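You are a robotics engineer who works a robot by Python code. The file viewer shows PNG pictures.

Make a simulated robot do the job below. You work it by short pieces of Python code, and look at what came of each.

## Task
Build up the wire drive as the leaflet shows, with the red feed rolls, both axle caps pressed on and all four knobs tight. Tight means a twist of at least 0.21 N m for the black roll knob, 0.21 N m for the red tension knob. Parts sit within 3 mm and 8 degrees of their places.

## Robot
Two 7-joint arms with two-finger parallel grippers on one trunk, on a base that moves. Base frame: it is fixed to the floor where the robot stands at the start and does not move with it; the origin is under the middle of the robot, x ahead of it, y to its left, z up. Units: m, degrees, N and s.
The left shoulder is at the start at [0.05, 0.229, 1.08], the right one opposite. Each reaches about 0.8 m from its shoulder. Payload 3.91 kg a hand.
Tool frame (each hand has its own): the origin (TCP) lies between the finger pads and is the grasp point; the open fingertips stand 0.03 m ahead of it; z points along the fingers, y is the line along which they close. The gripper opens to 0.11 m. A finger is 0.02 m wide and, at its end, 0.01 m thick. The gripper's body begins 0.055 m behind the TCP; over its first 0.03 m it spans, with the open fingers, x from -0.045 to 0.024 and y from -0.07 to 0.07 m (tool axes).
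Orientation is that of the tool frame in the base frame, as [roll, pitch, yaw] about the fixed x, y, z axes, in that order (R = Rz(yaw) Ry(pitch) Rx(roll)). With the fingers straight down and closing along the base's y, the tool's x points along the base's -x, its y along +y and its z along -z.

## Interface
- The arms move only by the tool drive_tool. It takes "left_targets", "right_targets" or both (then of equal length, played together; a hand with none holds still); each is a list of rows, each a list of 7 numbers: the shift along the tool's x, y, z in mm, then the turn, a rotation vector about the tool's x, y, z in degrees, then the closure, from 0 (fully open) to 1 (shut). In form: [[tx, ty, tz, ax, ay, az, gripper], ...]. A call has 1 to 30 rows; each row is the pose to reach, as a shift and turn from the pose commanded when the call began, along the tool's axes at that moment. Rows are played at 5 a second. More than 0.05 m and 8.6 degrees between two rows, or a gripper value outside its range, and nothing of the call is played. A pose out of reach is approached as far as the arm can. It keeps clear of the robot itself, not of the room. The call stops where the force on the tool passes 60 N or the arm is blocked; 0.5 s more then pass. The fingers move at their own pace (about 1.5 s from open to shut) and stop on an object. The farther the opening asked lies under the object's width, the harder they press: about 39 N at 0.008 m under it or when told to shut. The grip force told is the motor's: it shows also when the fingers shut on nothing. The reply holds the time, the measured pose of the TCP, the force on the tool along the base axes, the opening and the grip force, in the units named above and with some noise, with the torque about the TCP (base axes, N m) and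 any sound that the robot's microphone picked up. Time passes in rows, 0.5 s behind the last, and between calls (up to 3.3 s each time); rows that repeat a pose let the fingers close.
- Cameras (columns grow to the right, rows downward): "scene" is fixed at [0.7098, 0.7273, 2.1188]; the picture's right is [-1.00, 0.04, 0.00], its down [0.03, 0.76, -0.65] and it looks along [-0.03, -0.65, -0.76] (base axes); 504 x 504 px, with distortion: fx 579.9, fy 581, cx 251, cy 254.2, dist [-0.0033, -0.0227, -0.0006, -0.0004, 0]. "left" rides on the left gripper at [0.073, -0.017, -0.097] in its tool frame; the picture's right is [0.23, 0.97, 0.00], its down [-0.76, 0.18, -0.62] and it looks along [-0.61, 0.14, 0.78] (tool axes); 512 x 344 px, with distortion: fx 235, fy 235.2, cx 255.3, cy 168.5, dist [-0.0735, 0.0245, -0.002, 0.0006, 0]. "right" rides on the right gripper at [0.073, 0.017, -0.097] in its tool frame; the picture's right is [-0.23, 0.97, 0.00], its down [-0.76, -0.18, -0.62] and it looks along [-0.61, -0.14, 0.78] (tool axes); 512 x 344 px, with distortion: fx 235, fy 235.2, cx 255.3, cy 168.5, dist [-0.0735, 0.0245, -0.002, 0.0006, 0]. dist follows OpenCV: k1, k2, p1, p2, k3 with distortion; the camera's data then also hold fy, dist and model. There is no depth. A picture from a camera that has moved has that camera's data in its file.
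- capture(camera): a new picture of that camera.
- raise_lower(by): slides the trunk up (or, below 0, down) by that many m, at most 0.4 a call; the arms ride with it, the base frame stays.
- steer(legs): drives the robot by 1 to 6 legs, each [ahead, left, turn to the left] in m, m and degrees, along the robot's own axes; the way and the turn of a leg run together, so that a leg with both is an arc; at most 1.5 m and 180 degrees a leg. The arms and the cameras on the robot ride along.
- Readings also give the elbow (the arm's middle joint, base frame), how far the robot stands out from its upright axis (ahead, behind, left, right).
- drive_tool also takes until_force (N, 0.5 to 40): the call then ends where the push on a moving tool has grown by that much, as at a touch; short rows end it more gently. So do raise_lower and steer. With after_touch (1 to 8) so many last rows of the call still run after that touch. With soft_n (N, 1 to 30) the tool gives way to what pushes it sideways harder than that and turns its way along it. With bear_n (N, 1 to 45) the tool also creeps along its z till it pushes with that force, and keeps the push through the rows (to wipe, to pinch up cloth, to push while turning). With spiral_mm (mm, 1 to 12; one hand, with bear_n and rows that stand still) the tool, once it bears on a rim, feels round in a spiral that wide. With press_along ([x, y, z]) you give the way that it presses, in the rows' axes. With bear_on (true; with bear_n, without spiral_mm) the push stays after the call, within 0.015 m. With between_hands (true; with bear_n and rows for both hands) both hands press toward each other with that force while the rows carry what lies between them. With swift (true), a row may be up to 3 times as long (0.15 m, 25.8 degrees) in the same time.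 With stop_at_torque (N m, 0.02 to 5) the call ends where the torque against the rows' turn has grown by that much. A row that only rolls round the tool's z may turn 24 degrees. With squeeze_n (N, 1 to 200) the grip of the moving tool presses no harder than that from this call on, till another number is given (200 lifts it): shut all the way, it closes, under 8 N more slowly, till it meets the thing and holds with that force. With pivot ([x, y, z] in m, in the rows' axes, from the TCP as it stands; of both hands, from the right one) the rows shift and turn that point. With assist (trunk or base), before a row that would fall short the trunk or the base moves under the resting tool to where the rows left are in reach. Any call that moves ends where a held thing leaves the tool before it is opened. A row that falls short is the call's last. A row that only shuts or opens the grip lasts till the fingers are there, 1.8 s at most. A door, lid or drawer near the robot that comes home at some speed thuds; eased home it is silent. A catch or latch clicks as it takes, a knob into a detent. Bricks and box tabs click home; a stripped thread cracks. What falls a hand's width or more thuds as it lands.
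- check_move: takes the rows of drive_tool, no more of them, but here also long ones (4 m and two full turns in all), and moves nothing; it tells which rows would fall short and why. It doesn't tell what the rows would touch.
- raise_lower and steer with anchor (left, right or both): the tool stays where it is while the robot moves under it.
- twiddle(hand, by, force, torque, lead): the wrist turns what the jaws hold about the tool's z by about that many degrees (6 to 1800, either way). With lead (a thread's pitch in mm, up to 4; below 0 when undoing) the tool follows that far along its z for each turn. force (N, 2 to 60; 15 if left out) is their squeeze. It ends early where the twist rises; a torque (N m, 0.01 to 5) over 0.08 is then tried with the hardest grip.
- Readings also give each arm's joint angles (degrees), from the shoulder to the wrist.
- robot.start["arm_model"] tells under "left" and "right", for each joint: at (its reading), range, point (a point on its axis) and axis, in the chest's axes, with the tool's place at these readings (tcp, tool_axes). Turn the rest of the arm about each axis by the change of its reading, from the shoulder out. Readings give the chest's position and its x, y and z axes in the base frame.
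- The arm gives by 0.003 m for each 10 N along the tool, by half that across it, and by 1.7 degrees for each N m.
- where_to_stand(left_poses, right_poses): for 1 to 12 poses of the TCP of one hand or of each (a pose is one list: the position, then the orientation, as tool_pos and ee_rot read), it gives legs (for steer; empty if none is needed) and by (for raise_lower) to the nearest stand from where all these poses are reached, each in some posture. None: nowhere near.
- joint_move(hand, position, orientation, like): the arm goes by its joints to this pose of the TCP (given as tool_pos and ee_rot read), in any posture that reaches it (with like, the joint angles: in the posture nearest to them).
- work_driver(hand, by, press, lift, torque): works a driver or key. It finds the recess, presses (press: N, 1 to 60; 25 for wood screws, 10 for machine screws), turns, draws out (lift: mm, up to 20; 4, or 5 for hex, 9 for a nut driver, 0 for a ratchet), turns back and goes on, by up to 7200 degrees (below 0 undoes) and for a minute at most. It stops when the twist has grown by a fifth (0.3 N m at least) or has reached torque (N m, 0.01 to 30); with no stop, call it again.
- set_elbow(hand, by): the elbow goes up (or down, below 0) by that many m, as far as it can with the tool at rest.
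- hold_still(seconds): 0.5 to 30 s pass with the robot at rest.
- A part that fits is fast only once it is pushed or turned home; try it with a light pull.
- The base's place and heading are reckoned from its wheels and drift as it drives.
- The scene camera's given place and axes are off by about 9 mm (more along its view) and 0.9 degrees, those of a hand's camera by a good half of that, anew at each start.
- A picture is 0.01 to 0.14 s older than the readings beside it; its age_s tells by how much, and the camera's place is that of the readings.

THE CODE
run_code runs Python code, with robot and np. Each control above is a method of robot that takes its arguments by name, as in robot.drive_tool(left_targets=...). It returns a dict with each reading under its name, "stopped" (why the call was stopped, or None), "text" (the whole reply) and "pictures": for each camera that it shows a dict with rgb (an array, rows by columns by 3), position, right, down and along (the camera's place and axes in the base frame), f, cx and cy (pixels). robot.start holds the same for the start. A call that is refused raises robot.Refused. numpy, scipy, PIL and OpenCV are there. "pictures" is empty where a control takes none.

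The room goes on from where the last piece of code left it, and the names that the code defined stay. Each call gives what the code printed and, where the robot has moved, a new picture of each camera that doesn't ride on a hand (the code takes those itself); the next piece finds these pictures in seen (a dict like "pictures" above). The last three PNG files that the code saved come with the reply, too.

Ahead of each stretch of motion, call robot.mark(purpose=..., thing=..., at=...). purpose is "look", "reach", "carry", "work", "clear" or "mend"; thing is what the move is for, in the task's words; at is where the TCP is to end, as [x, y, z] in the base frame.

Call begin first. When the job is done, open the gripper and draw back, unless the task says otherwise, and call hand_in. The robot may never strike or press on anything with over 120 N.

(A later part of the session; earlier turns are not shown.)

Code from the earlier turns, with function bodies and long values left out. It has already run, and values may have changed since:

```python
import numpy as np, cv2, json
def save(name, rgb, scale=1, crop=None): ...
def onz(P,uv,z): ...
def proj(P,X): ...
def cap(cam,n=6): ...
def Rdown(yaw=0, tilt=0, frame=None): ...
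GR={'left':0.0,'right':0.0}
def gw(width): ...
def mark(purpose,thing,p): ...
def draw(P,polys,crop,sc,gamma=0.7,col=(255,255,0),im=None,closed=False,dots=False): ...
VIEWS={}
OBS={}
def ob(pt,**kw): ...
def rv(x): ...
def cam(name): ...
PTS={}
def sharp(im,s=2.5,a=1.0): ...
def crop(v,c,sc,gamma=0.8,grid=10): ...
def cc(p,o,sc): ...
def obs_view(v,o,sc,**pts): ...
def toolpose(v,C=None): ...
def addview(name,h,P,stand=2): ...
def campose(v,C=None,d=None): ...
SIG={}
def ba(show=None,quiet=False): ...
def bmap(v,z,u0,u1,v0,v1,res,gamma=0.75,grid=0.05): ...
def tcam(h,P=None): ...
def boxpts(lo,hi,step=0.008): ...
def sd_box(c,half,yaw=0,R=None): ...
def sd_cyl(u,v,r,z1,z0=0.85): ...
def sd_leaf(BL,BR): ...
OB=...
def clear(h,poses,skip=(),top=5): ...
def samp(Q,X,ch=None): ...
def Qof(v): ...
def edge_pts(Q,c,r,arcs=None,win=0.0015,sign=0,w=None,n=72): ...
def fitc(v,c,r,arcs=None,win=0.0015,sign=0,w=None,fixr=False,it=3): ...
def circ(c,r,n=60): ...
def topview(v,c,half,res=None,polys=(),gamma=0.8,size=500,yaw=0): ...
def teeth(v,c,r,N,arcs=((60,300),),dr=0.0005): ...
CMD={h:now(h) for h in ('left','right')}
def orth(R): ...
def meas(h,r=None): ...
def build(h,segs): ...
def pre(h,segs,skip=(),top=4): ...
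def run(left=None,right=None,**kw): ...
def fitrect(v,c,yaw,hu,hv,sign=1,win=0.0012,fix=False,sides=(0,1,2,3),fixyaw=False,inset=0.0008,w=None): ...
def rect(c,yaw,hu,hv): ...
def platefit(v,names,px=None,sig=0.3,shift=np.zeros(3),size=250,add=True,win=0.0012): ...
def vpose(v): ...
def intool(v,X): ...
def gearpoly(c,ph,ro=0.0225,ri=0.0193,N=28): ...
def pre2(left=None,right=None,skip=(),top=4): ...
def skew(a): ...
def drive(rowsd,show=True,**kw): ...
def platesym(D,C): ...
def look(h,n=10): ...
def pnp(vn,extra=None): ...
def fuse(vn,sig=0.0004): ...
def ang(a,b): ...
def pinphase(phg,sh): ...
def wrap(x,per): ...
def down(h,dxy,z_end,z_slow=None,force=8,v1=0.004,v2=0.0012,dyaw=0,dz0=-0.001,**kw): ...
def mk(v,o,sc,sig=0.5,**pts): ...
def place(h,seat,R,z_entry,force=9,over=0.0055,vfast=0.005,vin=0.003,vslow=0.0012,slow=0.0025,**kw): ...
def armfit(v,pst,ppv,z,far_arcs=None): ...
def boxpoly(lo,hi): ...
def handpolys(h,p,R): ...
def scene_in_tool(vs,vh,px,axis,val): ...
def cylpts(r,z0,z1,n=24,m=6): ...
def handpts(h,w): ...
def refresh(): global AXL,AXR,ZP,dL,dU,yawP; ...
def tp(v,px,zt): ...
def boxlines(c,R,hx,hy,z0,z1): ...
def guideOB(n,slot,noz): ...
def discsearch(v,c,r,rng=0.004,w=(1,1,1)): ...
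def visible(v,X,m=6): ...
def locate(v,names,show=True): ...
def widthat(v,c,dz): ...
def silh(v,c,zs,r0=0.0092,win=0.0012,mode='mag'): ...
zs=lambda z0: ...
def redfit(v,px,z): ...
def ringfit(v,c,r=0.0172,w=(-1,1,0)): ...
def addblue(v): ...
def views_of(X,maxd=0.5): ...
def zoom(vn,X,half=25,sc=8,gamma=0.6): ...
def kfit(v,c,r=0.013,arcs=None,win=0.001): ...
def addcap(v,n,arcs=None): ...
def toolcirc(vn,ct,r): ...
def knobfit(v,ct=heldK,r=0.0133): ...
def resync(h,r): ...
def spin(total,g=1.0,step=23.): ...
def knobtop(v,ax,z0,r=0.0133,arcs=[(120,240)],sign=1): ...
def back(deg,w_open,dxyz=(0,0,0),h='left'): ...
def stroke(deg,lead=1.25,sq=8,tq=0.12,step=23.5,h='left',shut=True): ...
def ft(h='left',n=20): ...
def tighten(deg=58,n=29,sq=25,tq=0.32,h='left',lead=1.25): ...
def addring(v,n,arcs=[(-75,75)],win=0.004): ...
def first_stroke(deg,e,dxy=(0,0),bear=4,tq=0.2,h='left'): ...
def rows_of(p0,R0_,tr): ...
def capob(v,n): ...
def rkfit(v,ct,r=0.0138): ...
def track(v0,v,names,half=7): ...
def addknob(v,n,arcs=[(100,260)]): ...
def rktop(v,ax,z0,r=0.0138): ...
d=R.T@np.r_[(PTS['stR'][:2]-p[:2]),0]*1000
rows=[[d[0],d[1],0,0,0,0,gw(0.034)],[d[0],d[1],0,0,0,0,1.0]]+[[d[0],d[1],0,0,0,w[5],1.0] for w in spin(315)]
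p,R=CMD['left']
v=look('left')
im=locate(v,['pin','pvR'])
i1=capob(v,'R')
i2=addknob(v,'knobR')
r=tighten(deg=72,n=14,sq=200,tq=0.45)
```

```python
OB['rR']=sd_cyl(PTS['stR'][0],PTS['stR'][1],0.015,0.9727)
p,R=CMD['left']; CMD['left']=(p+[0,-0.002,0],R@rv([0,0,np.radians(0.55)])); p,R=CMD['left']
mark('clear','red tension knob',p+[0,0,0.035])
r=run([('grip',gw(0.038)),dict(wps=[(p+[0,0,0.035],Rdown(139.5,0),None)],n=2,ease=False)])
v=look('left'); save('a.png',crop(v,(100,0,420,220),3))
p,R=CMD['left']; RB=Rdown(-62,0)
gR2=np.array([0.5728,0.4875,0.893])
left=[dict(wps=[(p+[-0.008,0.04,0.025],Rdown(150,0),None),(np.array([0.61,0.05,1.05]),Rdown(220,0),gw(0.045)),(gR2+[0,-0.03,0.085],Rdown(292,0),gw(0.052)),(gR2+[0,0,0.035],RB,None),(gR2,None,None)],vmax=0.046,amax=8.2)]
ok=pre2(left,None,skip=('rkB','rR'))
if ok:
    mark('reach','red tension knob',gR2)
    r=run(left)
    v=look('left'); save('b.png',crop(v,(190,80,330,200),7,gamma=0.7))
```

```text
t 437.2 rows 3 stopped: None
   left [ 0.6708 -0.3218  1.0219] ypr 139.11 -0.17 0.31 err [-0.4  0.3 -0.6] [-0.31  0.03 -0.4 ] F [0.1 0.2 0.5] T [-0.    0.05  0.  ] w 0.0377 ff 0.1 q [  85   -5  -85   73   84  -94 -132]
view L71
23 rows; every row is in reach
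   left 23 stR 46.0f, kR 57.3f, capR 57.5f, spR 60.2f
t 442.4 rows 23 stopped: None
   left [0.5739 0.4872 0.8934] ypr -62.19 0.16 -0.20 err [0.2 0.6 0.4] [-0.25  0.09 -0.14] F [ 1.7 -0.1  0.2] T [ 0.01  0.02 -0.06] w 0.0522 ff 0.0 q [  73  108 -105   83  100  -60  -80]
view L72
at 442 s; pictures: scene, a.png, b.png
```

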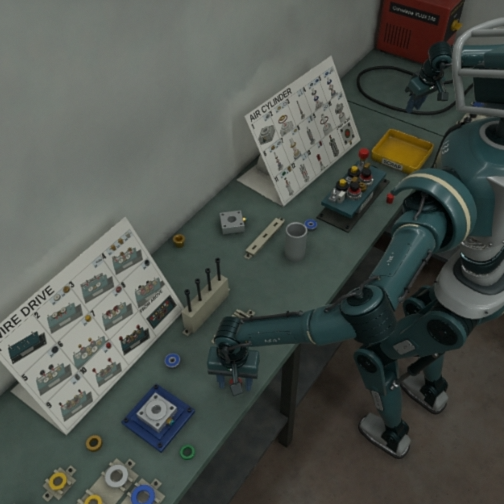

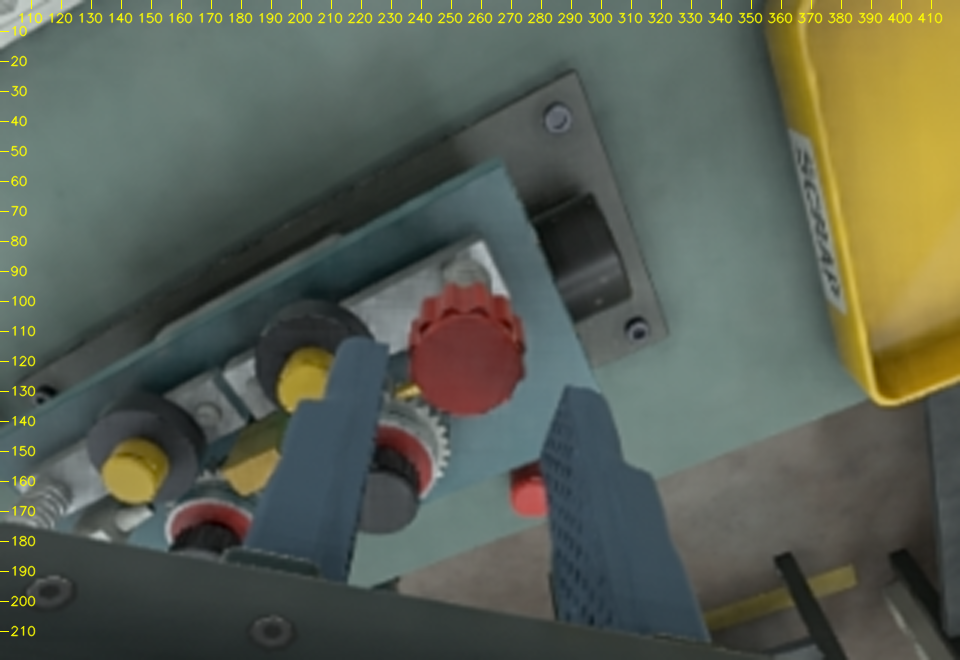

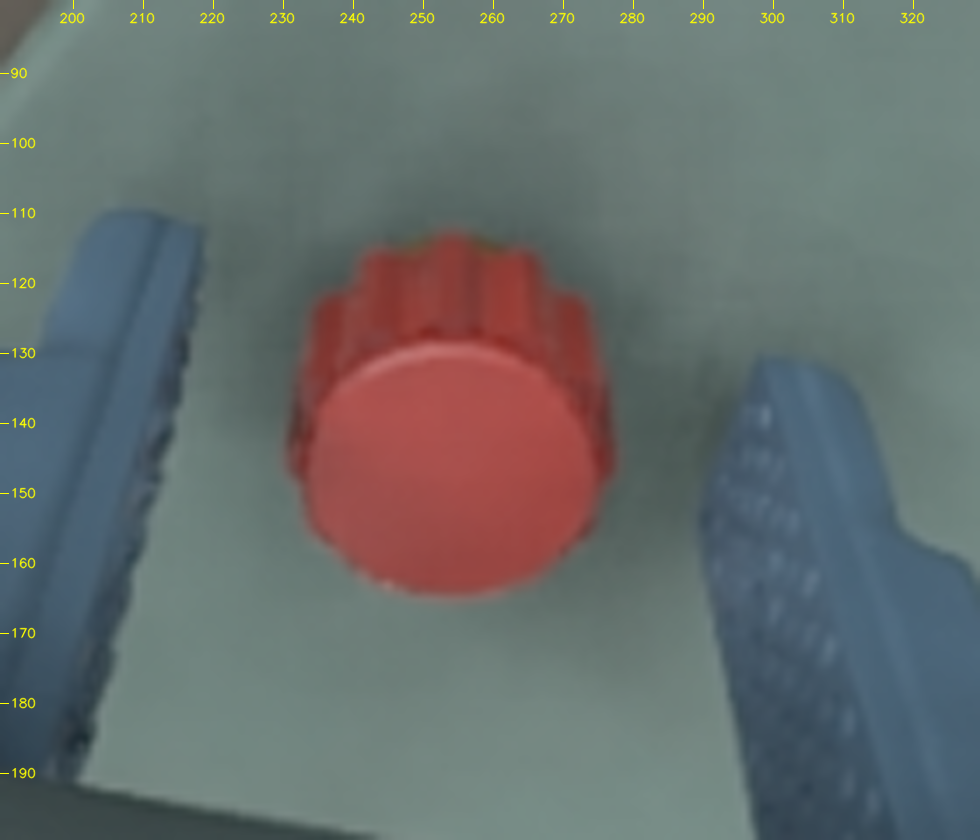

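```python
pv,Rv=vpose(v); print(pv)
for zt in (0.015,0.0165,0.018):
    c0=onz(cam(v),(254,146.5),pv[2]-zt); c,r_,e=fitc(v,c0,0.0138,win=0.0012,w=(-1,0,0),arcs=[(-50,50)],fixr=True); c2,r2,e2=fitc(v,c0,0.0138,win=0.0012,w=(-1,0.5,0.5),arcs=[(130,230)],fixr=True)
    print(zt,round(np.linalg.norm(c-c2)*1e3*np.sign((c2-c)@(c-cam(v)['position'])),2),(intool(v,(c+c2)/2)*1e3).round(2),(intool(v,c2)*1e3).round(2))
    if zt==0.0165: ti=intool(v,(c+c2)/2)
p,R=CMD['left']; RR3=Rdown(62,0)
g=p+R@np.array([ti[0],ti[1]-0.0002,0.0])
hov=np.r_[PTS['stL'][:2]+[0.0,0.002],1.0075]
left=[dict(wps=[(g,RB,gw(0.036))],n=2,ease=False),('grip',1.0),
      dict(wps=[(g+[0,0,0.04],None,None),(np.array([0.578,0.43,1.01]),Rdown(-48,0),None),(np.array([0.62,0.08,1.05]),Rdown(20,0),None),(np.r_[hov[:2]+[-0.003,0.035],1.04],Rdown(58,0),None),(hov,RR3,None)],vmax=0.045,amax=8.2)]
ok=pre2(left,None,skip=('rkB',))
if ok and np.linalg.norm(ti[:2])<0.005:
    mark('carry','red tension knob',hov)
    r=run(left,squeeze_n=25)
    v=look('left'); save('a.png',crop(v,(0,0,512,260),2,grid=50))
```

```text
[0.57301825 0.48794923 0.89329408]
0.015 -1.18 [-1.34 -0.95 15.  ] [-0.75 -1.04 15.  ]
0.0165 -0.82 [-2.29 -0.73 16.5 ] [-1.88 -0.79 16.5 ]
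0.018 -0.46 [-3.24 -0.53 18.01] [-3.01 -0.54 18.01]
22 rows; every row is in reach
   left 22 stL 22.0f, spL 36.5f, gW 41.1f, capL 46.0f
t 448.0 rows 22 stopped: None
   left [ 0.6736 -0.1439  1.0069] ypr 61.79 -0.08 -0.09 err [-1.  -0.9  0.2] [-0.06 -0.02 -0.21] F [-0.8  0.1 -0.5] T [-0.01  0.    0.  ] w 0.0289 ff 22.2 q [ 78  27 -80 107  81 -97 151]
view L73
at 448 s; pictures: scene, a.png
```

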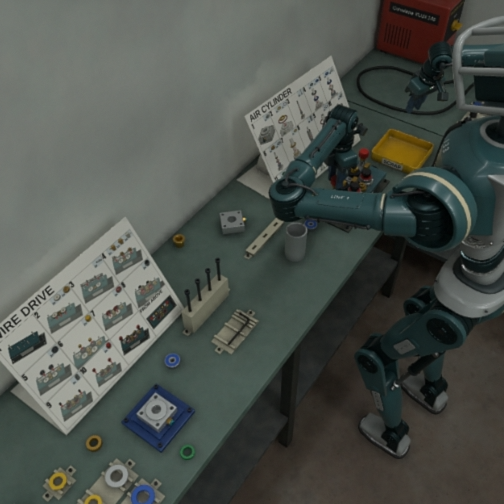

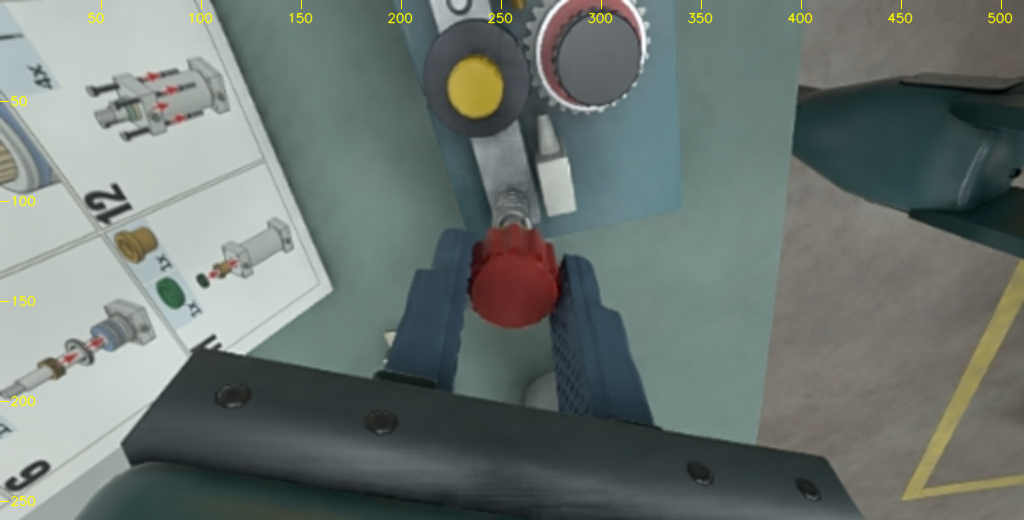

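```python
OB.pop('rkB',None)
Q=cam(v)
for n,X in PTS.items():
    if (X-Q['position'])@Q['along']>0.05:
        q=np.ravel(proj(Q,X))
        if 0<q[0]<512 and 0<q[1]<200 and np.linalg.norm(X-Q['position'])<0.4: print(n,X.round(4),q.round(1),len(OBS.get(n,{})))
i1=capob(v,'L'); i2=addknob(v,'knobL',arcs=None); save('b.png',np.hstack([i1,i2]))
save('a.png',crop(v,(150,0,350,200),5))
```

```text
prollB [ 0.5709 -0.0027  0.8597] [354.  163.2] 2
blueA [ 0.7003 -0.0691  0.859 ] [250.  142.1] 10
rackR [ 0.7846 -0.0408  0.8536] [198.1 169.1] 6
plateFL [ 0.605  -0.12    0.8567] [321.7  84.7] 6
slotL [ 0.6537 -0.1553  0.9095] [275.   78.7] 11
airBL [ 0.8105 -0.0922  0.8529] [165.1 142.8] 6
shL [ 0.6334 -0.197   0.9428] [296.4  23.2] 22
stL [ 0.6739 -0.1456  0.9555] [254.6 117.6] 17
pcBL [ 0.6989 -0.1218  0.9093] [236.1 124.1] 11
pcFL [ 0.5997 -0.1212  0.9093] [340.1 101.2] 6
baseBL [ 0.702  -0.1095  0.856 ] [239.8 112.8] 3
lfA1 [ 0.8058 -0.1817  0.8581] [129.8  76.5] 5
axL [ 0.6738 -0.1973  0.9395] [235.9  38.9] 4
onr [ 0.7799 -0.0201  0.8869] [202.5 195.1] 3
ofr [ 0.7911 -0.0202  0.8873] [194.9 196.6] 3
knr [ 0.7709 -0.0324  0.8591] [208.6 174.2] 2
kfr [ 0.7992 -0.0327  0.8591] [190.2 177.7] 2
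ringL [ 0.6334 -0.197   0.9314] [294.1  21.2] 0
capL [ 0.6741 -0.1972  0.9436] [235.1  40.2] 2
knobL [ 0.6334 -0.197   0.9511] [298.3  24.8] 0
  cap L [-0.8  2.4] 9.16 0.1
   knobL [-0.7  3.5] 0.39
at 448 s; pictures: b.png, a.png
```

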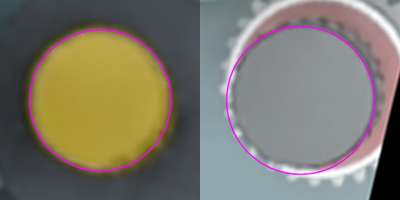

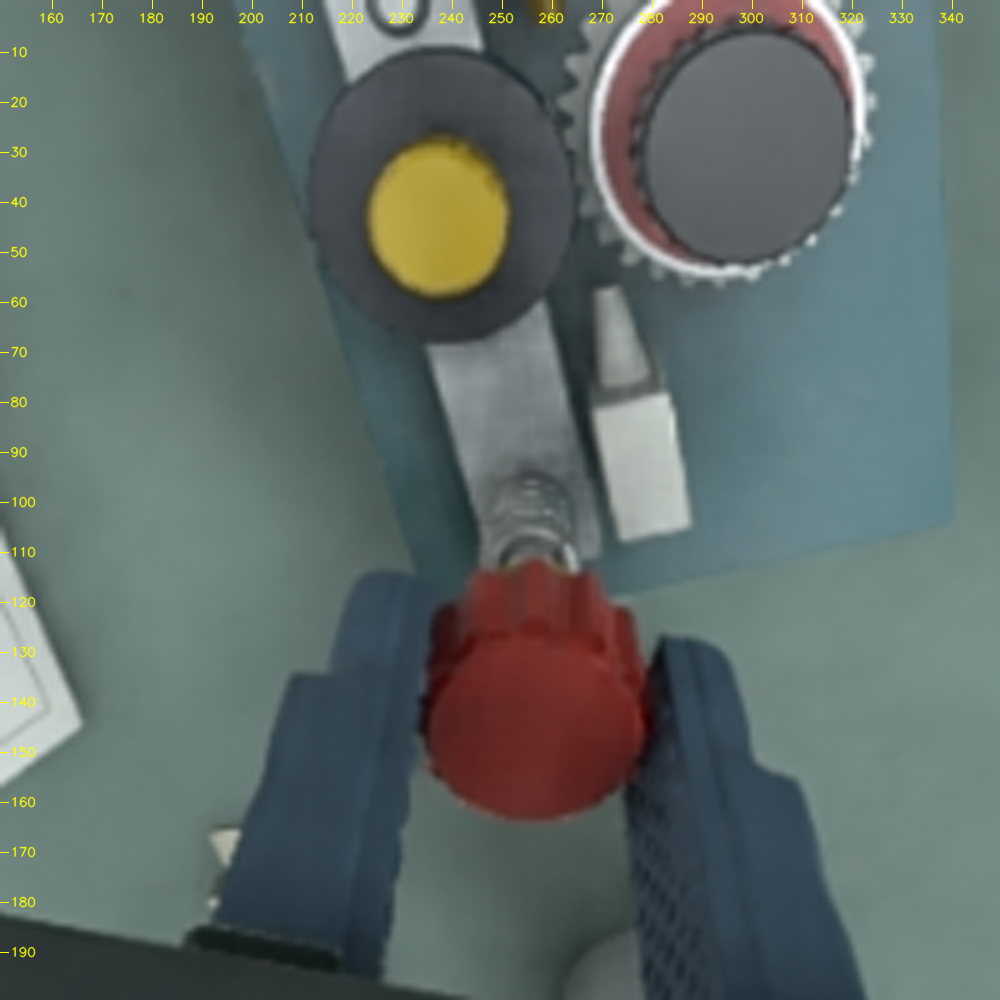

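```python
c0=onz(cam(v),(299.3,29),0.9511); c,rk,e=fitc(v,c0,0.0128,sign=-1,win=0.0008,arcs=[(-150,110)]); print(c-PTS['knobL'],rk,e); ob('knobL',**{v:proj(cam(v),c)})
i2=topview(v,c,0.018,polys=[circ(c,rk)],size=300,gamma=0.5)
i3=addring(v,'ringL',arcs=[(-170,-30)],win=0.003) if False else None
ob('pcFL',**{v:(340.8,103.5)}); SIG[('pcFL',v)]=0.7; ob('airBL',**{v:(166.3,144.2)}); SIG[('airBL',v)]=0.7
pnp(v)
for n in OBS:
    if v in OBS[n]: print(n,(np.ravel(proj(cam(v),PTS[n]))-OBS[n][v]).round(2))
pv,Rv=vpose(v); c=rkfit(v,np.array([0,0.0002,0.0163])); print(pv,intool(v,c)*1e3)
a=PTS['stL']; hr2=np.array([-0.0004,0.0002,0.0165])
save('b.png',i2)
save('a.png',draw(cam(v),[toolcirc(v,hr2,0.0135),toolcirc(v,hr2+[0,0,0.018],0.0146),circ(np.r_[a[:2],0.9415],0.0076),circ(np.r_[a[:2],0.9194],0.0076),circ(np.r_[PTS['axL'][:2],0.9317],0.01875),circ(PTS['ringL'],0.0173)],(205,0,330,170),6,gamma=0.6))
```

```text
[4.29568152e-05 2.92950713e-03 0.00000000e+00] 0.012387975833113442 0.05656183624577586
pnp L73 [ 0.3 -2.6  0.4] [-0.04 -0.04  0.04] res 1.6 pose [ 0.6735 -0.1468  1.0081] cmd [ 0.6735 -0.1439  1.0076]
airBL [ 0.05 -0.02]
pcFL [-0.34  0.16]
capL [-0.49  0.43]
knobL [ 0.47 -0.8 ]
[ 0.67351758 -0.14676162  1.00805879] [-0.68944805  0.23301656 16.29952397]
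at 448 s; pictures: b.png, a.png
```

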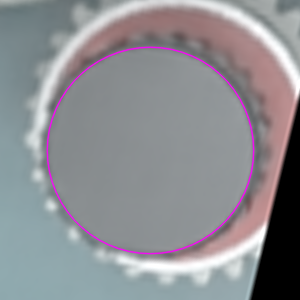

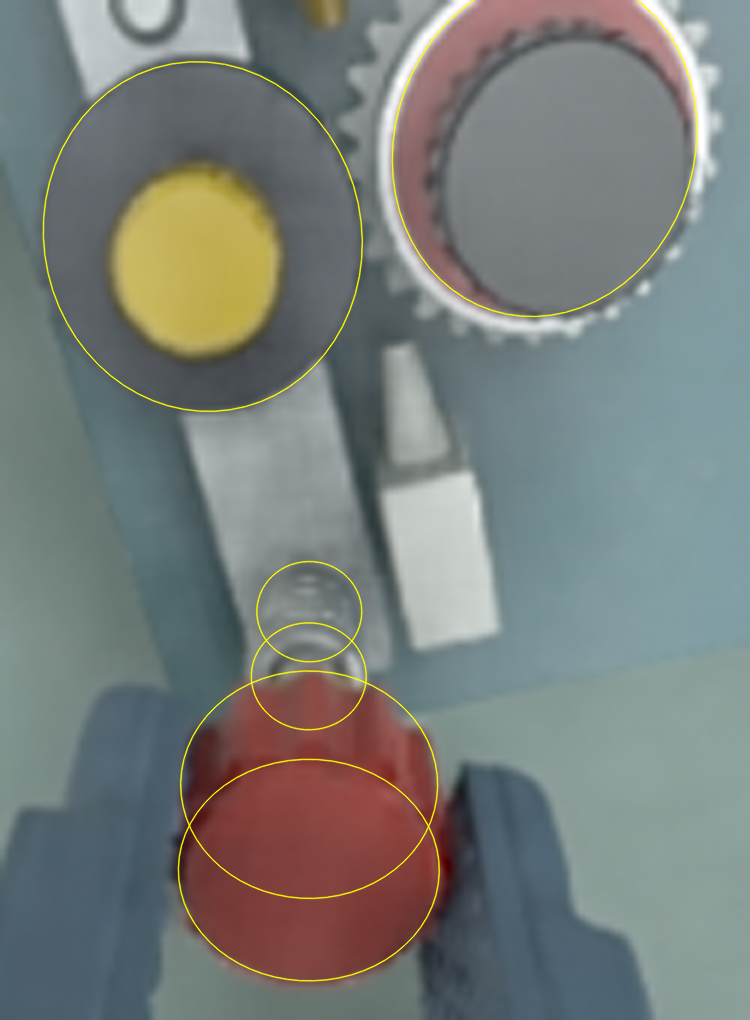

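```python
fuse(v,0.0002)
hr2=np.array([-0.0009,0.00025,0.0167])
seat=np.r_[PTS['stL'][:2]+[-0.0003,0.0],0.9725]-RR3@hr2
print(CMD['left'][0],seat)
mark('carry','red tension knob',seat+[0,0,0.005])
r=run([dict(wps=[(np.r_[seat[:2],1.0035],RR3,None)],vmax=0.0025,ease=False),dict(wps=[(seat+[0,0,0.000],None,None)],vmax=0.0016,ease=False)],until_force=5)
v0=v; v=look('left'); track(v0,v,['pcFL','airBL']); i1=capob(v,'L')
c,rk,e=fitc(v,PTS['knobL'],0.0124,sign=-1,win=0.003,arcs=[(-150,110)]); print((c-PTS['knobL'])*1e3,rk,e); ob('knobL',**{v:proj(cam(v),c)}); SIG[('knobL',v)]=0.5; pnp(v)
pv,Rv=vpose(v); print(pv,intool(v,rkfit(v,hr2))*1e3,(pv+Rv@hr2-PTS['stL'])*1e3)
save('a.png',crop(v,(150,0,350,200),5))
```

```text
[ 0.67351428 -0.14651371  1.00776497] [ 0.67341569 -0.14649086  0.9892    ]
t 450.6 rows 11 stopped: stopped in row 11 (left hand): the force on the tool changed by as much as was asked; the commanded pose now lies on the row's line, as far along as the tool got
   left [ 0.6749 -0.1418  0.9921] ypr 62.29 -0.03 -0.10 err [ 0.8  4.2 -0. ] [-0.08 -0.13  0.35] F [ 1.  -0.3  0.2] T [ 0.02 -0.09  0.  ] w 0.0288 ff 21.7 q [ 76  27 -81 107  79 -96 151]
view L74
   pcFL [-0.91  0.42] ncc 0.95;   airBL [-1.08 -0.15] ncc 1.00;
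  cap L [-1.2  0.6] 9.16 0.12
[-0.32970582  1.32967266  0.        ] 0.012418851380125044 0.04651669061924227
pnp L74 [ 0.6 -0.9  0.7] [ 0.02 -0.05  0.09] res 2.3 pose [ 0.6745 -0.1451  0.9933] cmd [ 0.6735 -0.1461  0.9926]
[ 0.67448661 -0.1451006   0.9932978 ] [-0.86978295  0.35314962 16.69974352] [ 0.80573068  1.38417779 21.12941545]
at 451 s; pictures: scene, a.png
```

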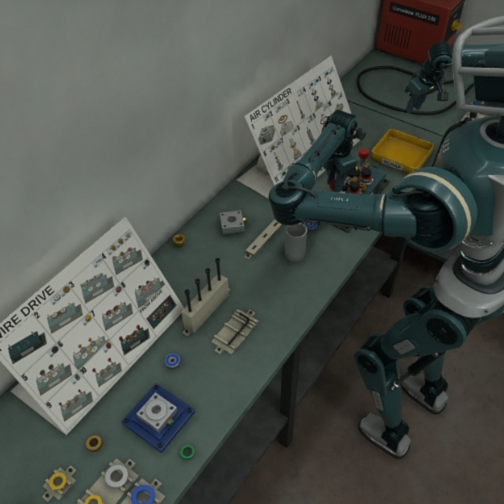

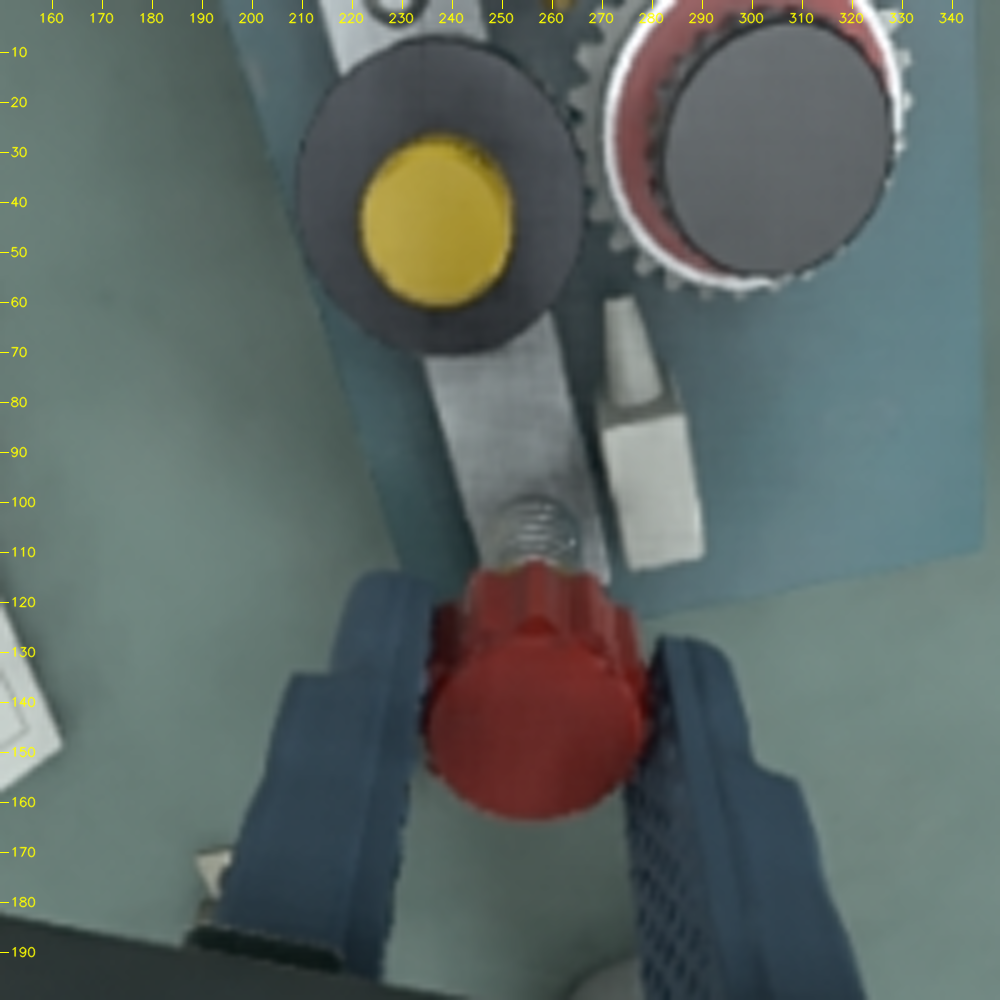

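```python
print(rktop(v,PTS['stL'],0.977))
fuse(v,0.0005); p,R=CMD['left']
print(clear('left',[(np.r_[PTS['stL'][:2],0.987],Rdown(y,0),gw(0.038)) for y in range(70,-290,-15)]))
mark('work','red tension knob',p+[0,0,-0.001])
r=first_stroke(312,np.array([-0.0003,0.0001]),bear=4,tq=0.2); GR['left']=1.0
v=look('left'); save('a.png',crop(v,(100,0,420,220),3))
i1=capob(v,'L'); c,rk,e=fitc(v,PTS['knobL'],0.0124,sign=-1,win=0.003); print((c-PTS['knobL'])*1e3,rk,e); ob('knobL',**{v:proj(cam(v),c)}); SIG[('knobL',v)]=0.5
save('b.png',np.hstack([i1,topview(v,c,0.018,polys=[circ(c,rk)],size=200,gamma=0.5)]))
```

```text
(array([ 0.6742, -0.1457,  0.9786]), array([ 0.32, -0.08]), 0.08)
stL 15.1f, capL 17.8f, spL 19.7f, gW 20.6f, kL 21.6f
t 454.3 stopped: None
  > left joints allow a turn about the tool's z of: [10.0, -340.0]
   left [ 0.673  -0.1431  0.9915] ypr 110.04 -0.01 0.24 F [-0.1  0.6  5.5] T [ 0.03  0.02 -0.01] w 0.0288 ff 21.2 q [  83   28  -89  107   84  -90 -161]
view L75
  cap L [-1.9  1.8] 9.17 0.09
[-1.23588794  2.27622508  0.        ] 0.012213824734787375 0.11302173842660823
at 454 s; pictures: scene, a.png, b.png
```

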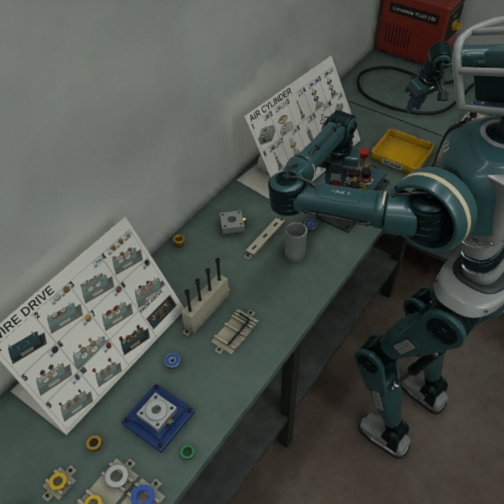

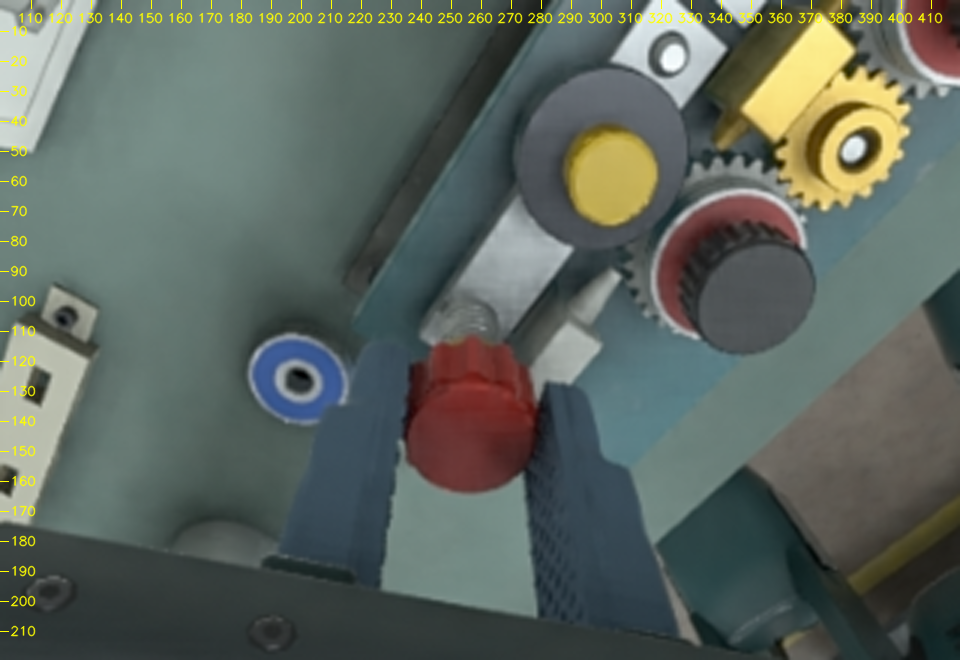

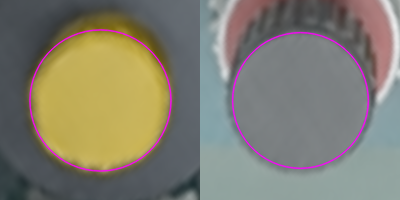

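```python
addblue(v); im=locate(v,['pin','pvL']); print(rktop(v,PTS['stL'],0.976))
fuse(v,0.0003); p,R=CMD['left']; CMD['left']=(p+[0,0,-0.0013],R); p,R=CMD['left']
d0=np.clip(PTS['stL'][:2]-p[:2],-0.001,0.001); print(p,d0)
mark('work','red tension knob',np.r_[PTS['stL'][:2],0.987])
for i in range(3):
    r=back(315,0.038,np.r_[d0*0.7,0.001] if i==0 else [0,0,0])
    r=stroke(315,sq=15,tq=0.15)
    if r['stopped'] or r['left_torque'][2]>0.1: break
v=look('left'); save('a.png',crop(v,(100,0,420,220),3))
if not r['stopped']:
    capob(v,'L'); addblue(v); im=locate(v,['pin','pvL']); print(rktop(v,PTS['stL'],0.973))
```

```text
blue [-0.7  2.8] 17.19 0.11
   pin [-1.   2.4] r 2.57 e 0.04;   pvL [-1.3  2.4] r 2.57 e 0.04;
pnp L75 [ 1.2 -2.1 -0.1] [-0.17  0.1   0.1 ] res 2.8 pose [ 0.6742 -0.1452  0.9914] cmd [ 0.673  -0.1431  0.9915]
(array([ 0.6742, -0.1454,  0.9763]), array([0.24, 0.17]), 0.05)
[ 0.67420291 -0.14518998  0.99013653] [-0.00028544 -0.00038886]
t 458.6 rows 16 stopped: None
   left [ 0.6723 -0.1425  0.9907] ypr 65.22 -0.08 0.08 err [-1.4  2.4  0.1] [ 0.2  -0.12  0.17] F [-0.8 -0.3 -0.3] T [-0.   -0.03  0.02] w 0.0374 ff 0.1 q [  71   26  -75  107   75 -101  153]
t 463.0 stopped: None
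  > left joints allow a turn about the tool's z of: [10.0, -340.0]
   left [ 0.6732 -0.1434  0.9901] ypr 110.07 -0.20 0.08 F [ 1.6 -2.9  0.4] T [-0.06 -0.03  0.07] w 0.0291 ff 14.0 q [  84   28  -90  107   84  -88 -160]
   turned 315.1
t 466.9 rows 16 stopped: None
   left [ 0.6737 -0.143   0.9903] ypr 65.24 -0.28 0.08 err [-0.5  2.2  0.3] [-0.07 -0.09  0.2 ] F [0.4 0.3 0.7] T [0.   0.01 0.01] w 0.038 ff 0.0 q [  69   26  -74  107   74 -101  152]
t 471.1 stopped: None
  > left joints allow a turn about the tool's z of: [10.0, -340.0]
   left [ 0.6729 -0.143   0.9892] ypr 110.02 -0.21 0.11 F [ 0.1 -1.9 -0.4] T [0.07 0.03 0.03] w 0.029 ff 13.2 q [  83   28  -90  107   83  -88 -160]
   turned 315.2
t 475.1 rows 16 stopped: None
   left [ 0.6724 -0.143   0.9896] ypr 65.38 -0.17 0.16 err [-0.8  1.7  0.3] [0.12 0.04 0.42] F [ 0.5  0.2 -0.4] T [ 0.02  0.03 -0.01] w 0.0382 ff 0.1 q [  70   26  -75  107   75 -101  153]
t 479.4 stopped: None
  > left joints allow a turn about the tool's z of: [10.0, -340.0]
   left [ 0.6736 -0.1441  0.9868] ypr 109.99 0.10 0.18 F [ 0.1 -0.7  0.2] T [0.02 0.01 0.03] w 0.0282 ff 14.5 q [  83   28  -90  107   84  -89 -161]
   turned 315.3
view L76
  cap L [-1.5  1.4] 9.14 0.08
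  blue [-0.6  2.3] 17.17 0.05
   pin [-0.6  1.9] r 2.54 e 0.03;   pvL [-0.8  1.9] r 2.54 e 0.05;
pnp L76 [ 0.9 -1.7 -0.1] [-0.17  0.08  0.02] res 2.6 pose [ 0.6743 -0.1453  0.9874] cmd [ 0.6732 -0.1432  0.9882]
(array([ 0.6739, -0.1456,  0.9733]), array([-0.01, -0.01]), 0.08)
at 479 s; pictures: scene, a.png
```

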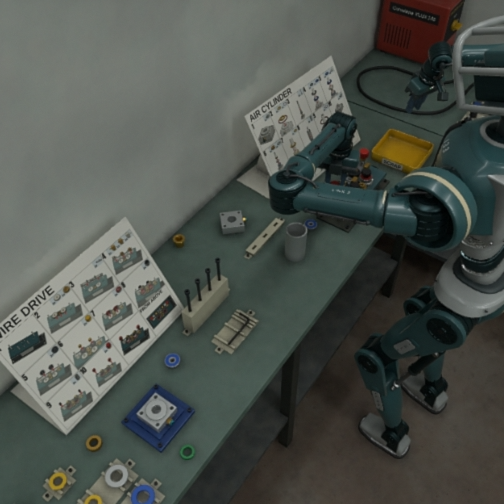

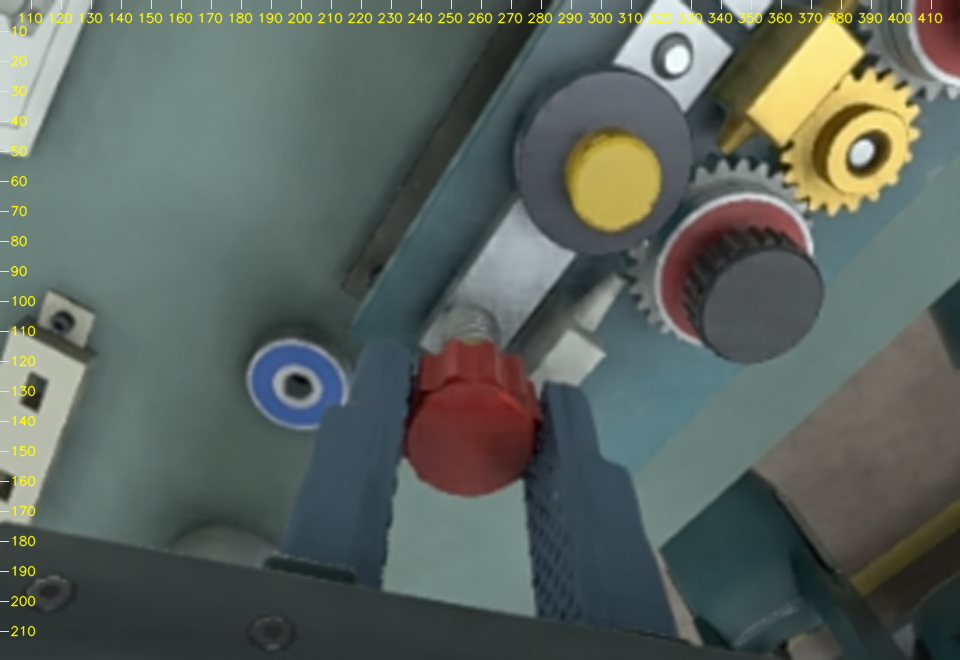

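```python
fuse(v,0.0003); p,R=CMD['left']
r=back(300,0.038,np.r_[np.clip(PTS['stL'][:2]-p[:2],-0.0005,0.0005),0.0])
r=stroke(262,sq=200,tq=0.42,step=13)
```

```text
t 483.1 rows 15 stopped: None
   left [ 0.673  -0.1435  0.9879] ypr 50.31 -0.19 -0.36 err [-0.8  1.7  0.2] [-0.21 -0.38  0.3 ] F [-0.2  0.7 -0.4] T [-0.01 -0.02 -0.02] w 0.038 ff 0.0 q [  71   26  -76  107   75 -100  138]
t 489.9 stopped: None
  > left joints allow a turn about the tool's z of: [50.0, -300.0]
   left [ 0.6725 -0.1446  0.9865] ypr 148.69 -0.09 0.04 F [-0.6  0.1  2.5] T [-0.04  0.02  0.29] w 0.028 ff 38.9 q [  83   28  -89  107   83  -89 -122]
   turned 261.4
at 490 s; pictures: scene
```

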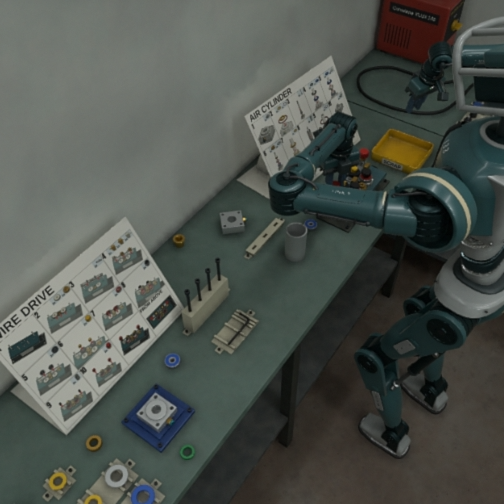

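```python
for i in range(2):
    r=robot.hold_still(seconds=0.5); print(r['left_torque'],r['left_wrist_force'])
v=look('left'); save('a.png',crop(v,(0,0,512,260),2,grid=50))
```

```text
[0.05, -0.05, 0.13] [0.0, -0.2, 2.5]
[0.01, -0.04, 0.11] [0.2, 0.0, 1.9]
view L77
at 491 s; pictures: scene, a.png
```

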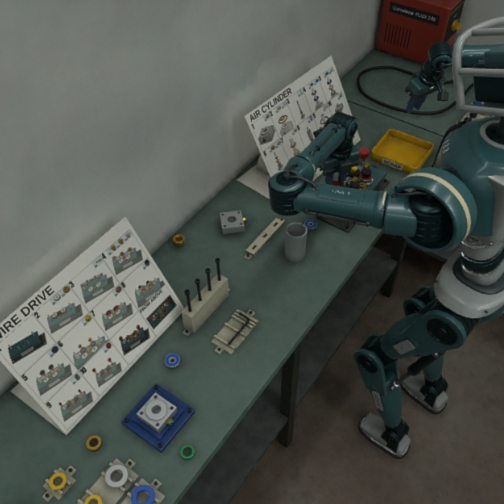

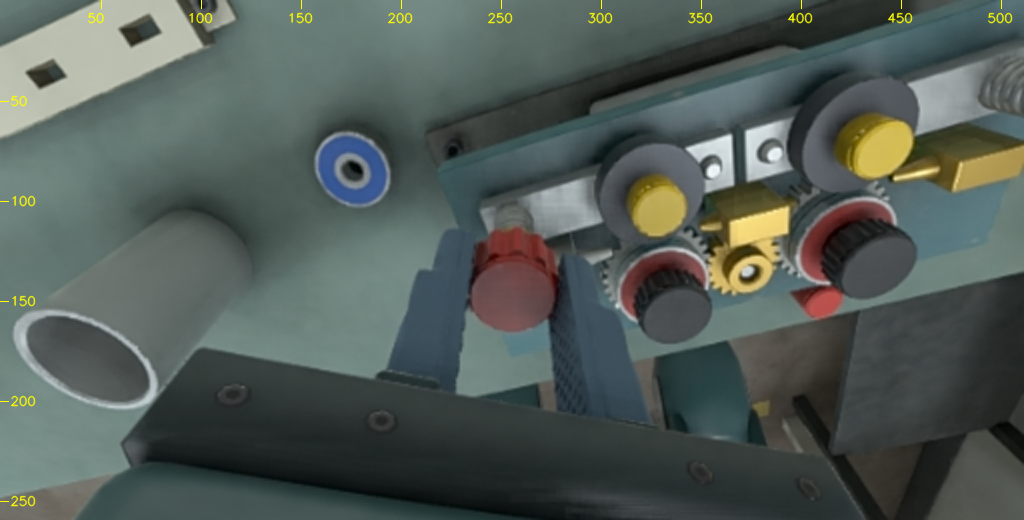

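```python
mark('work','red tension knob',CMD['left'][0])
r=tighten(deg=15,n=6,sq=200,tq=0.4)
```

```text
t 493.4 stopped: None
  > left joints allow a turn about the tool's z of: [30.0, -310.0]
   left [ 0.6722 -0.1441  0.9868] ypr 133.99 -0.18 -0.11 F [0.1 0.4 3. ] T [-0.02  0.02  0.42] w 0.0279 ff 38.7 q [  83   28  -90  107   83  -89 -136]
   turned 14.7
at 493 s; pictures: scene
```

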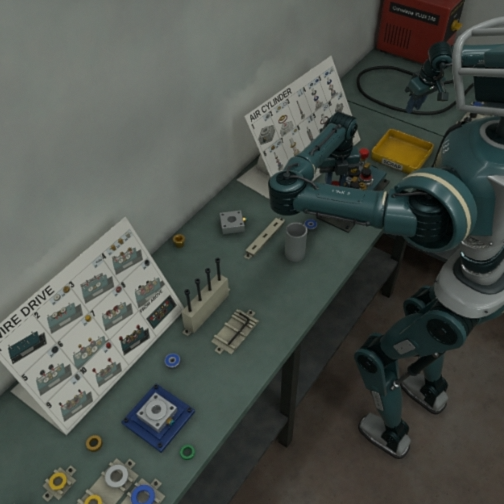

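```python
OB['rL']=sd_cyl(PTS['stL'][0],PTS['stL'][1],0.015,0.9727)
p,R=CMD['left']
end=np.array([0.66,-0.135,1.11])
left=[('grip',gw(0.04)),dict(wps=[(p+[0,0,0.04],R,None),(end,Rdown(172,0),0.0)],vmax=0.03)]
pr,Rr=CMD['right']
right=[('wait',1),dict(wps=[(pr,Rr,0.0)],n=len(build('left',left))-1,ease=False)]
ok=pre2(left,right,skip=('rL',))
if ok:
    mark('clear','red tension knob',end)
    r=run(left,right,squeeze_n=200)
    v=look('left'); save('a.png',crop(v,(130,0,512,200),3,grid=50))
```

```text
9 rows; every row is in reach
   left 9 stL 16.1f, spL 20.1f, gW 20.4f, kL 21.6f
   right 9 tray 122.1f, rR 159.0f, leafA 171.8f, plate 173.5f
   min hand distance 0.409
t 495.8 rows 9 stopped: None
   left [ 0.6584 -0.1322  1.1102] ypr 171.23 -0.43 -0.07 err [-1.1  2.3  0. ] [ 0.03 -0.37 -0.68] F [0.9 0.5 0. ] T [-0.01  0.   -0.02] w 0.1095 ff 0.1 q [ 95  29 -81 110  98 -99 -96]
   right [ 0.6191 -0.5507  1.0376] ypr -22.37 14.93 0.04 err [-0.2  0.1 -1.6] [ 0.1   0.04 -0.22] F [-0.   0.2  0.2] T [ 0.03 -0.02 -0.01] w 0.1098 ff 0.1 q [  98   75  -99  119 -101   79 -124]
view L78
at 496 s; pictures: scene, a.png
```

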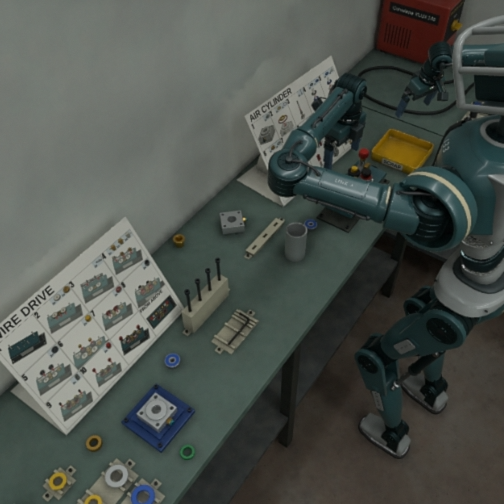

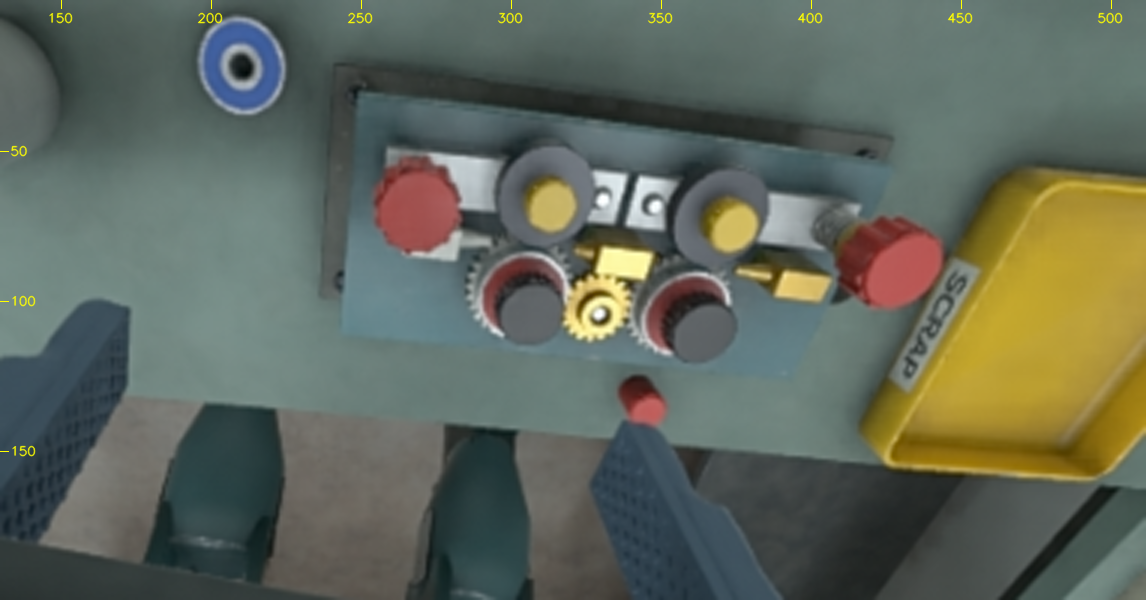

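```python
addblue(v); im=locate(v,['pin','pvL','pvR','redcyl'])
for n in ('stL','stR'):
    for z in (0.9725,):
        c,r_,e=fitc(v,np.r_[PTS[n][:2],z],0.0142,w=(-1,0.5,0.5),win=0.002,arcs=None if n=='stL' else [(100,260)]); print(n,((c-PTS[n])*1e3).round(1),round(r_*1e3,1))
mine=np.rot90(crop(v,(240,20,460,135),5,grid=0),0)
lf=np.rot90(crop('L4',(45,0,205,80),7,grid=0),2)
W=max(mine.shape[1],lf.shape[1]); pad=lambda x:np.pad(x,((0,0),(0,W-x.shape[1]),(0,0)))
save('a.png',np.vstack([pad(mine),pad(lf)]))
S=cap('scene',8); S0=VIEWS['S0']['P']
f=lambda P:cv2.resize(np.clip((P['rgbf'][120:504,20:440]/255)**0.7*255,0,255).astype(np.uint8),None,fx=1.6,fy=1.6,interpolation=cv2.INTER_CUBIC)
save('b.png',np.hstack([f(S0),f(S)]))
a=PTS['stR']
save('c.png',np.hstack([crop(v,(390,55,455,110),9),cv2.resize(crop(S,(325,135,400,210),7),(495,495))]))
```

```text
blue [-1.7  1.2] 17.19 0.05
   pin [-1.   0.6] r 2.42 e 0.04;   pvL [-0.9  1.1] r 2.44 e 0.04;   pvR [-0.8  1.1] r 2.50 e 0.08;   redcyl [-0.3  0.4] r 9.65 e 0.16;
pnp L78 [ 0.9 -0.5  0. ] [-0.09 -0.11 -0.22] res 0.5 pose [ 0.66   -0.1336  1.11  ] cmd [ 0.6592 -0.1335  1.11  ]
stL [ 0.6  0.4 17. ] 14.1
stR [-0.6 -1.  17. ] 13.4
at 496 s; pictures: a.png, b.png, c.png
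```

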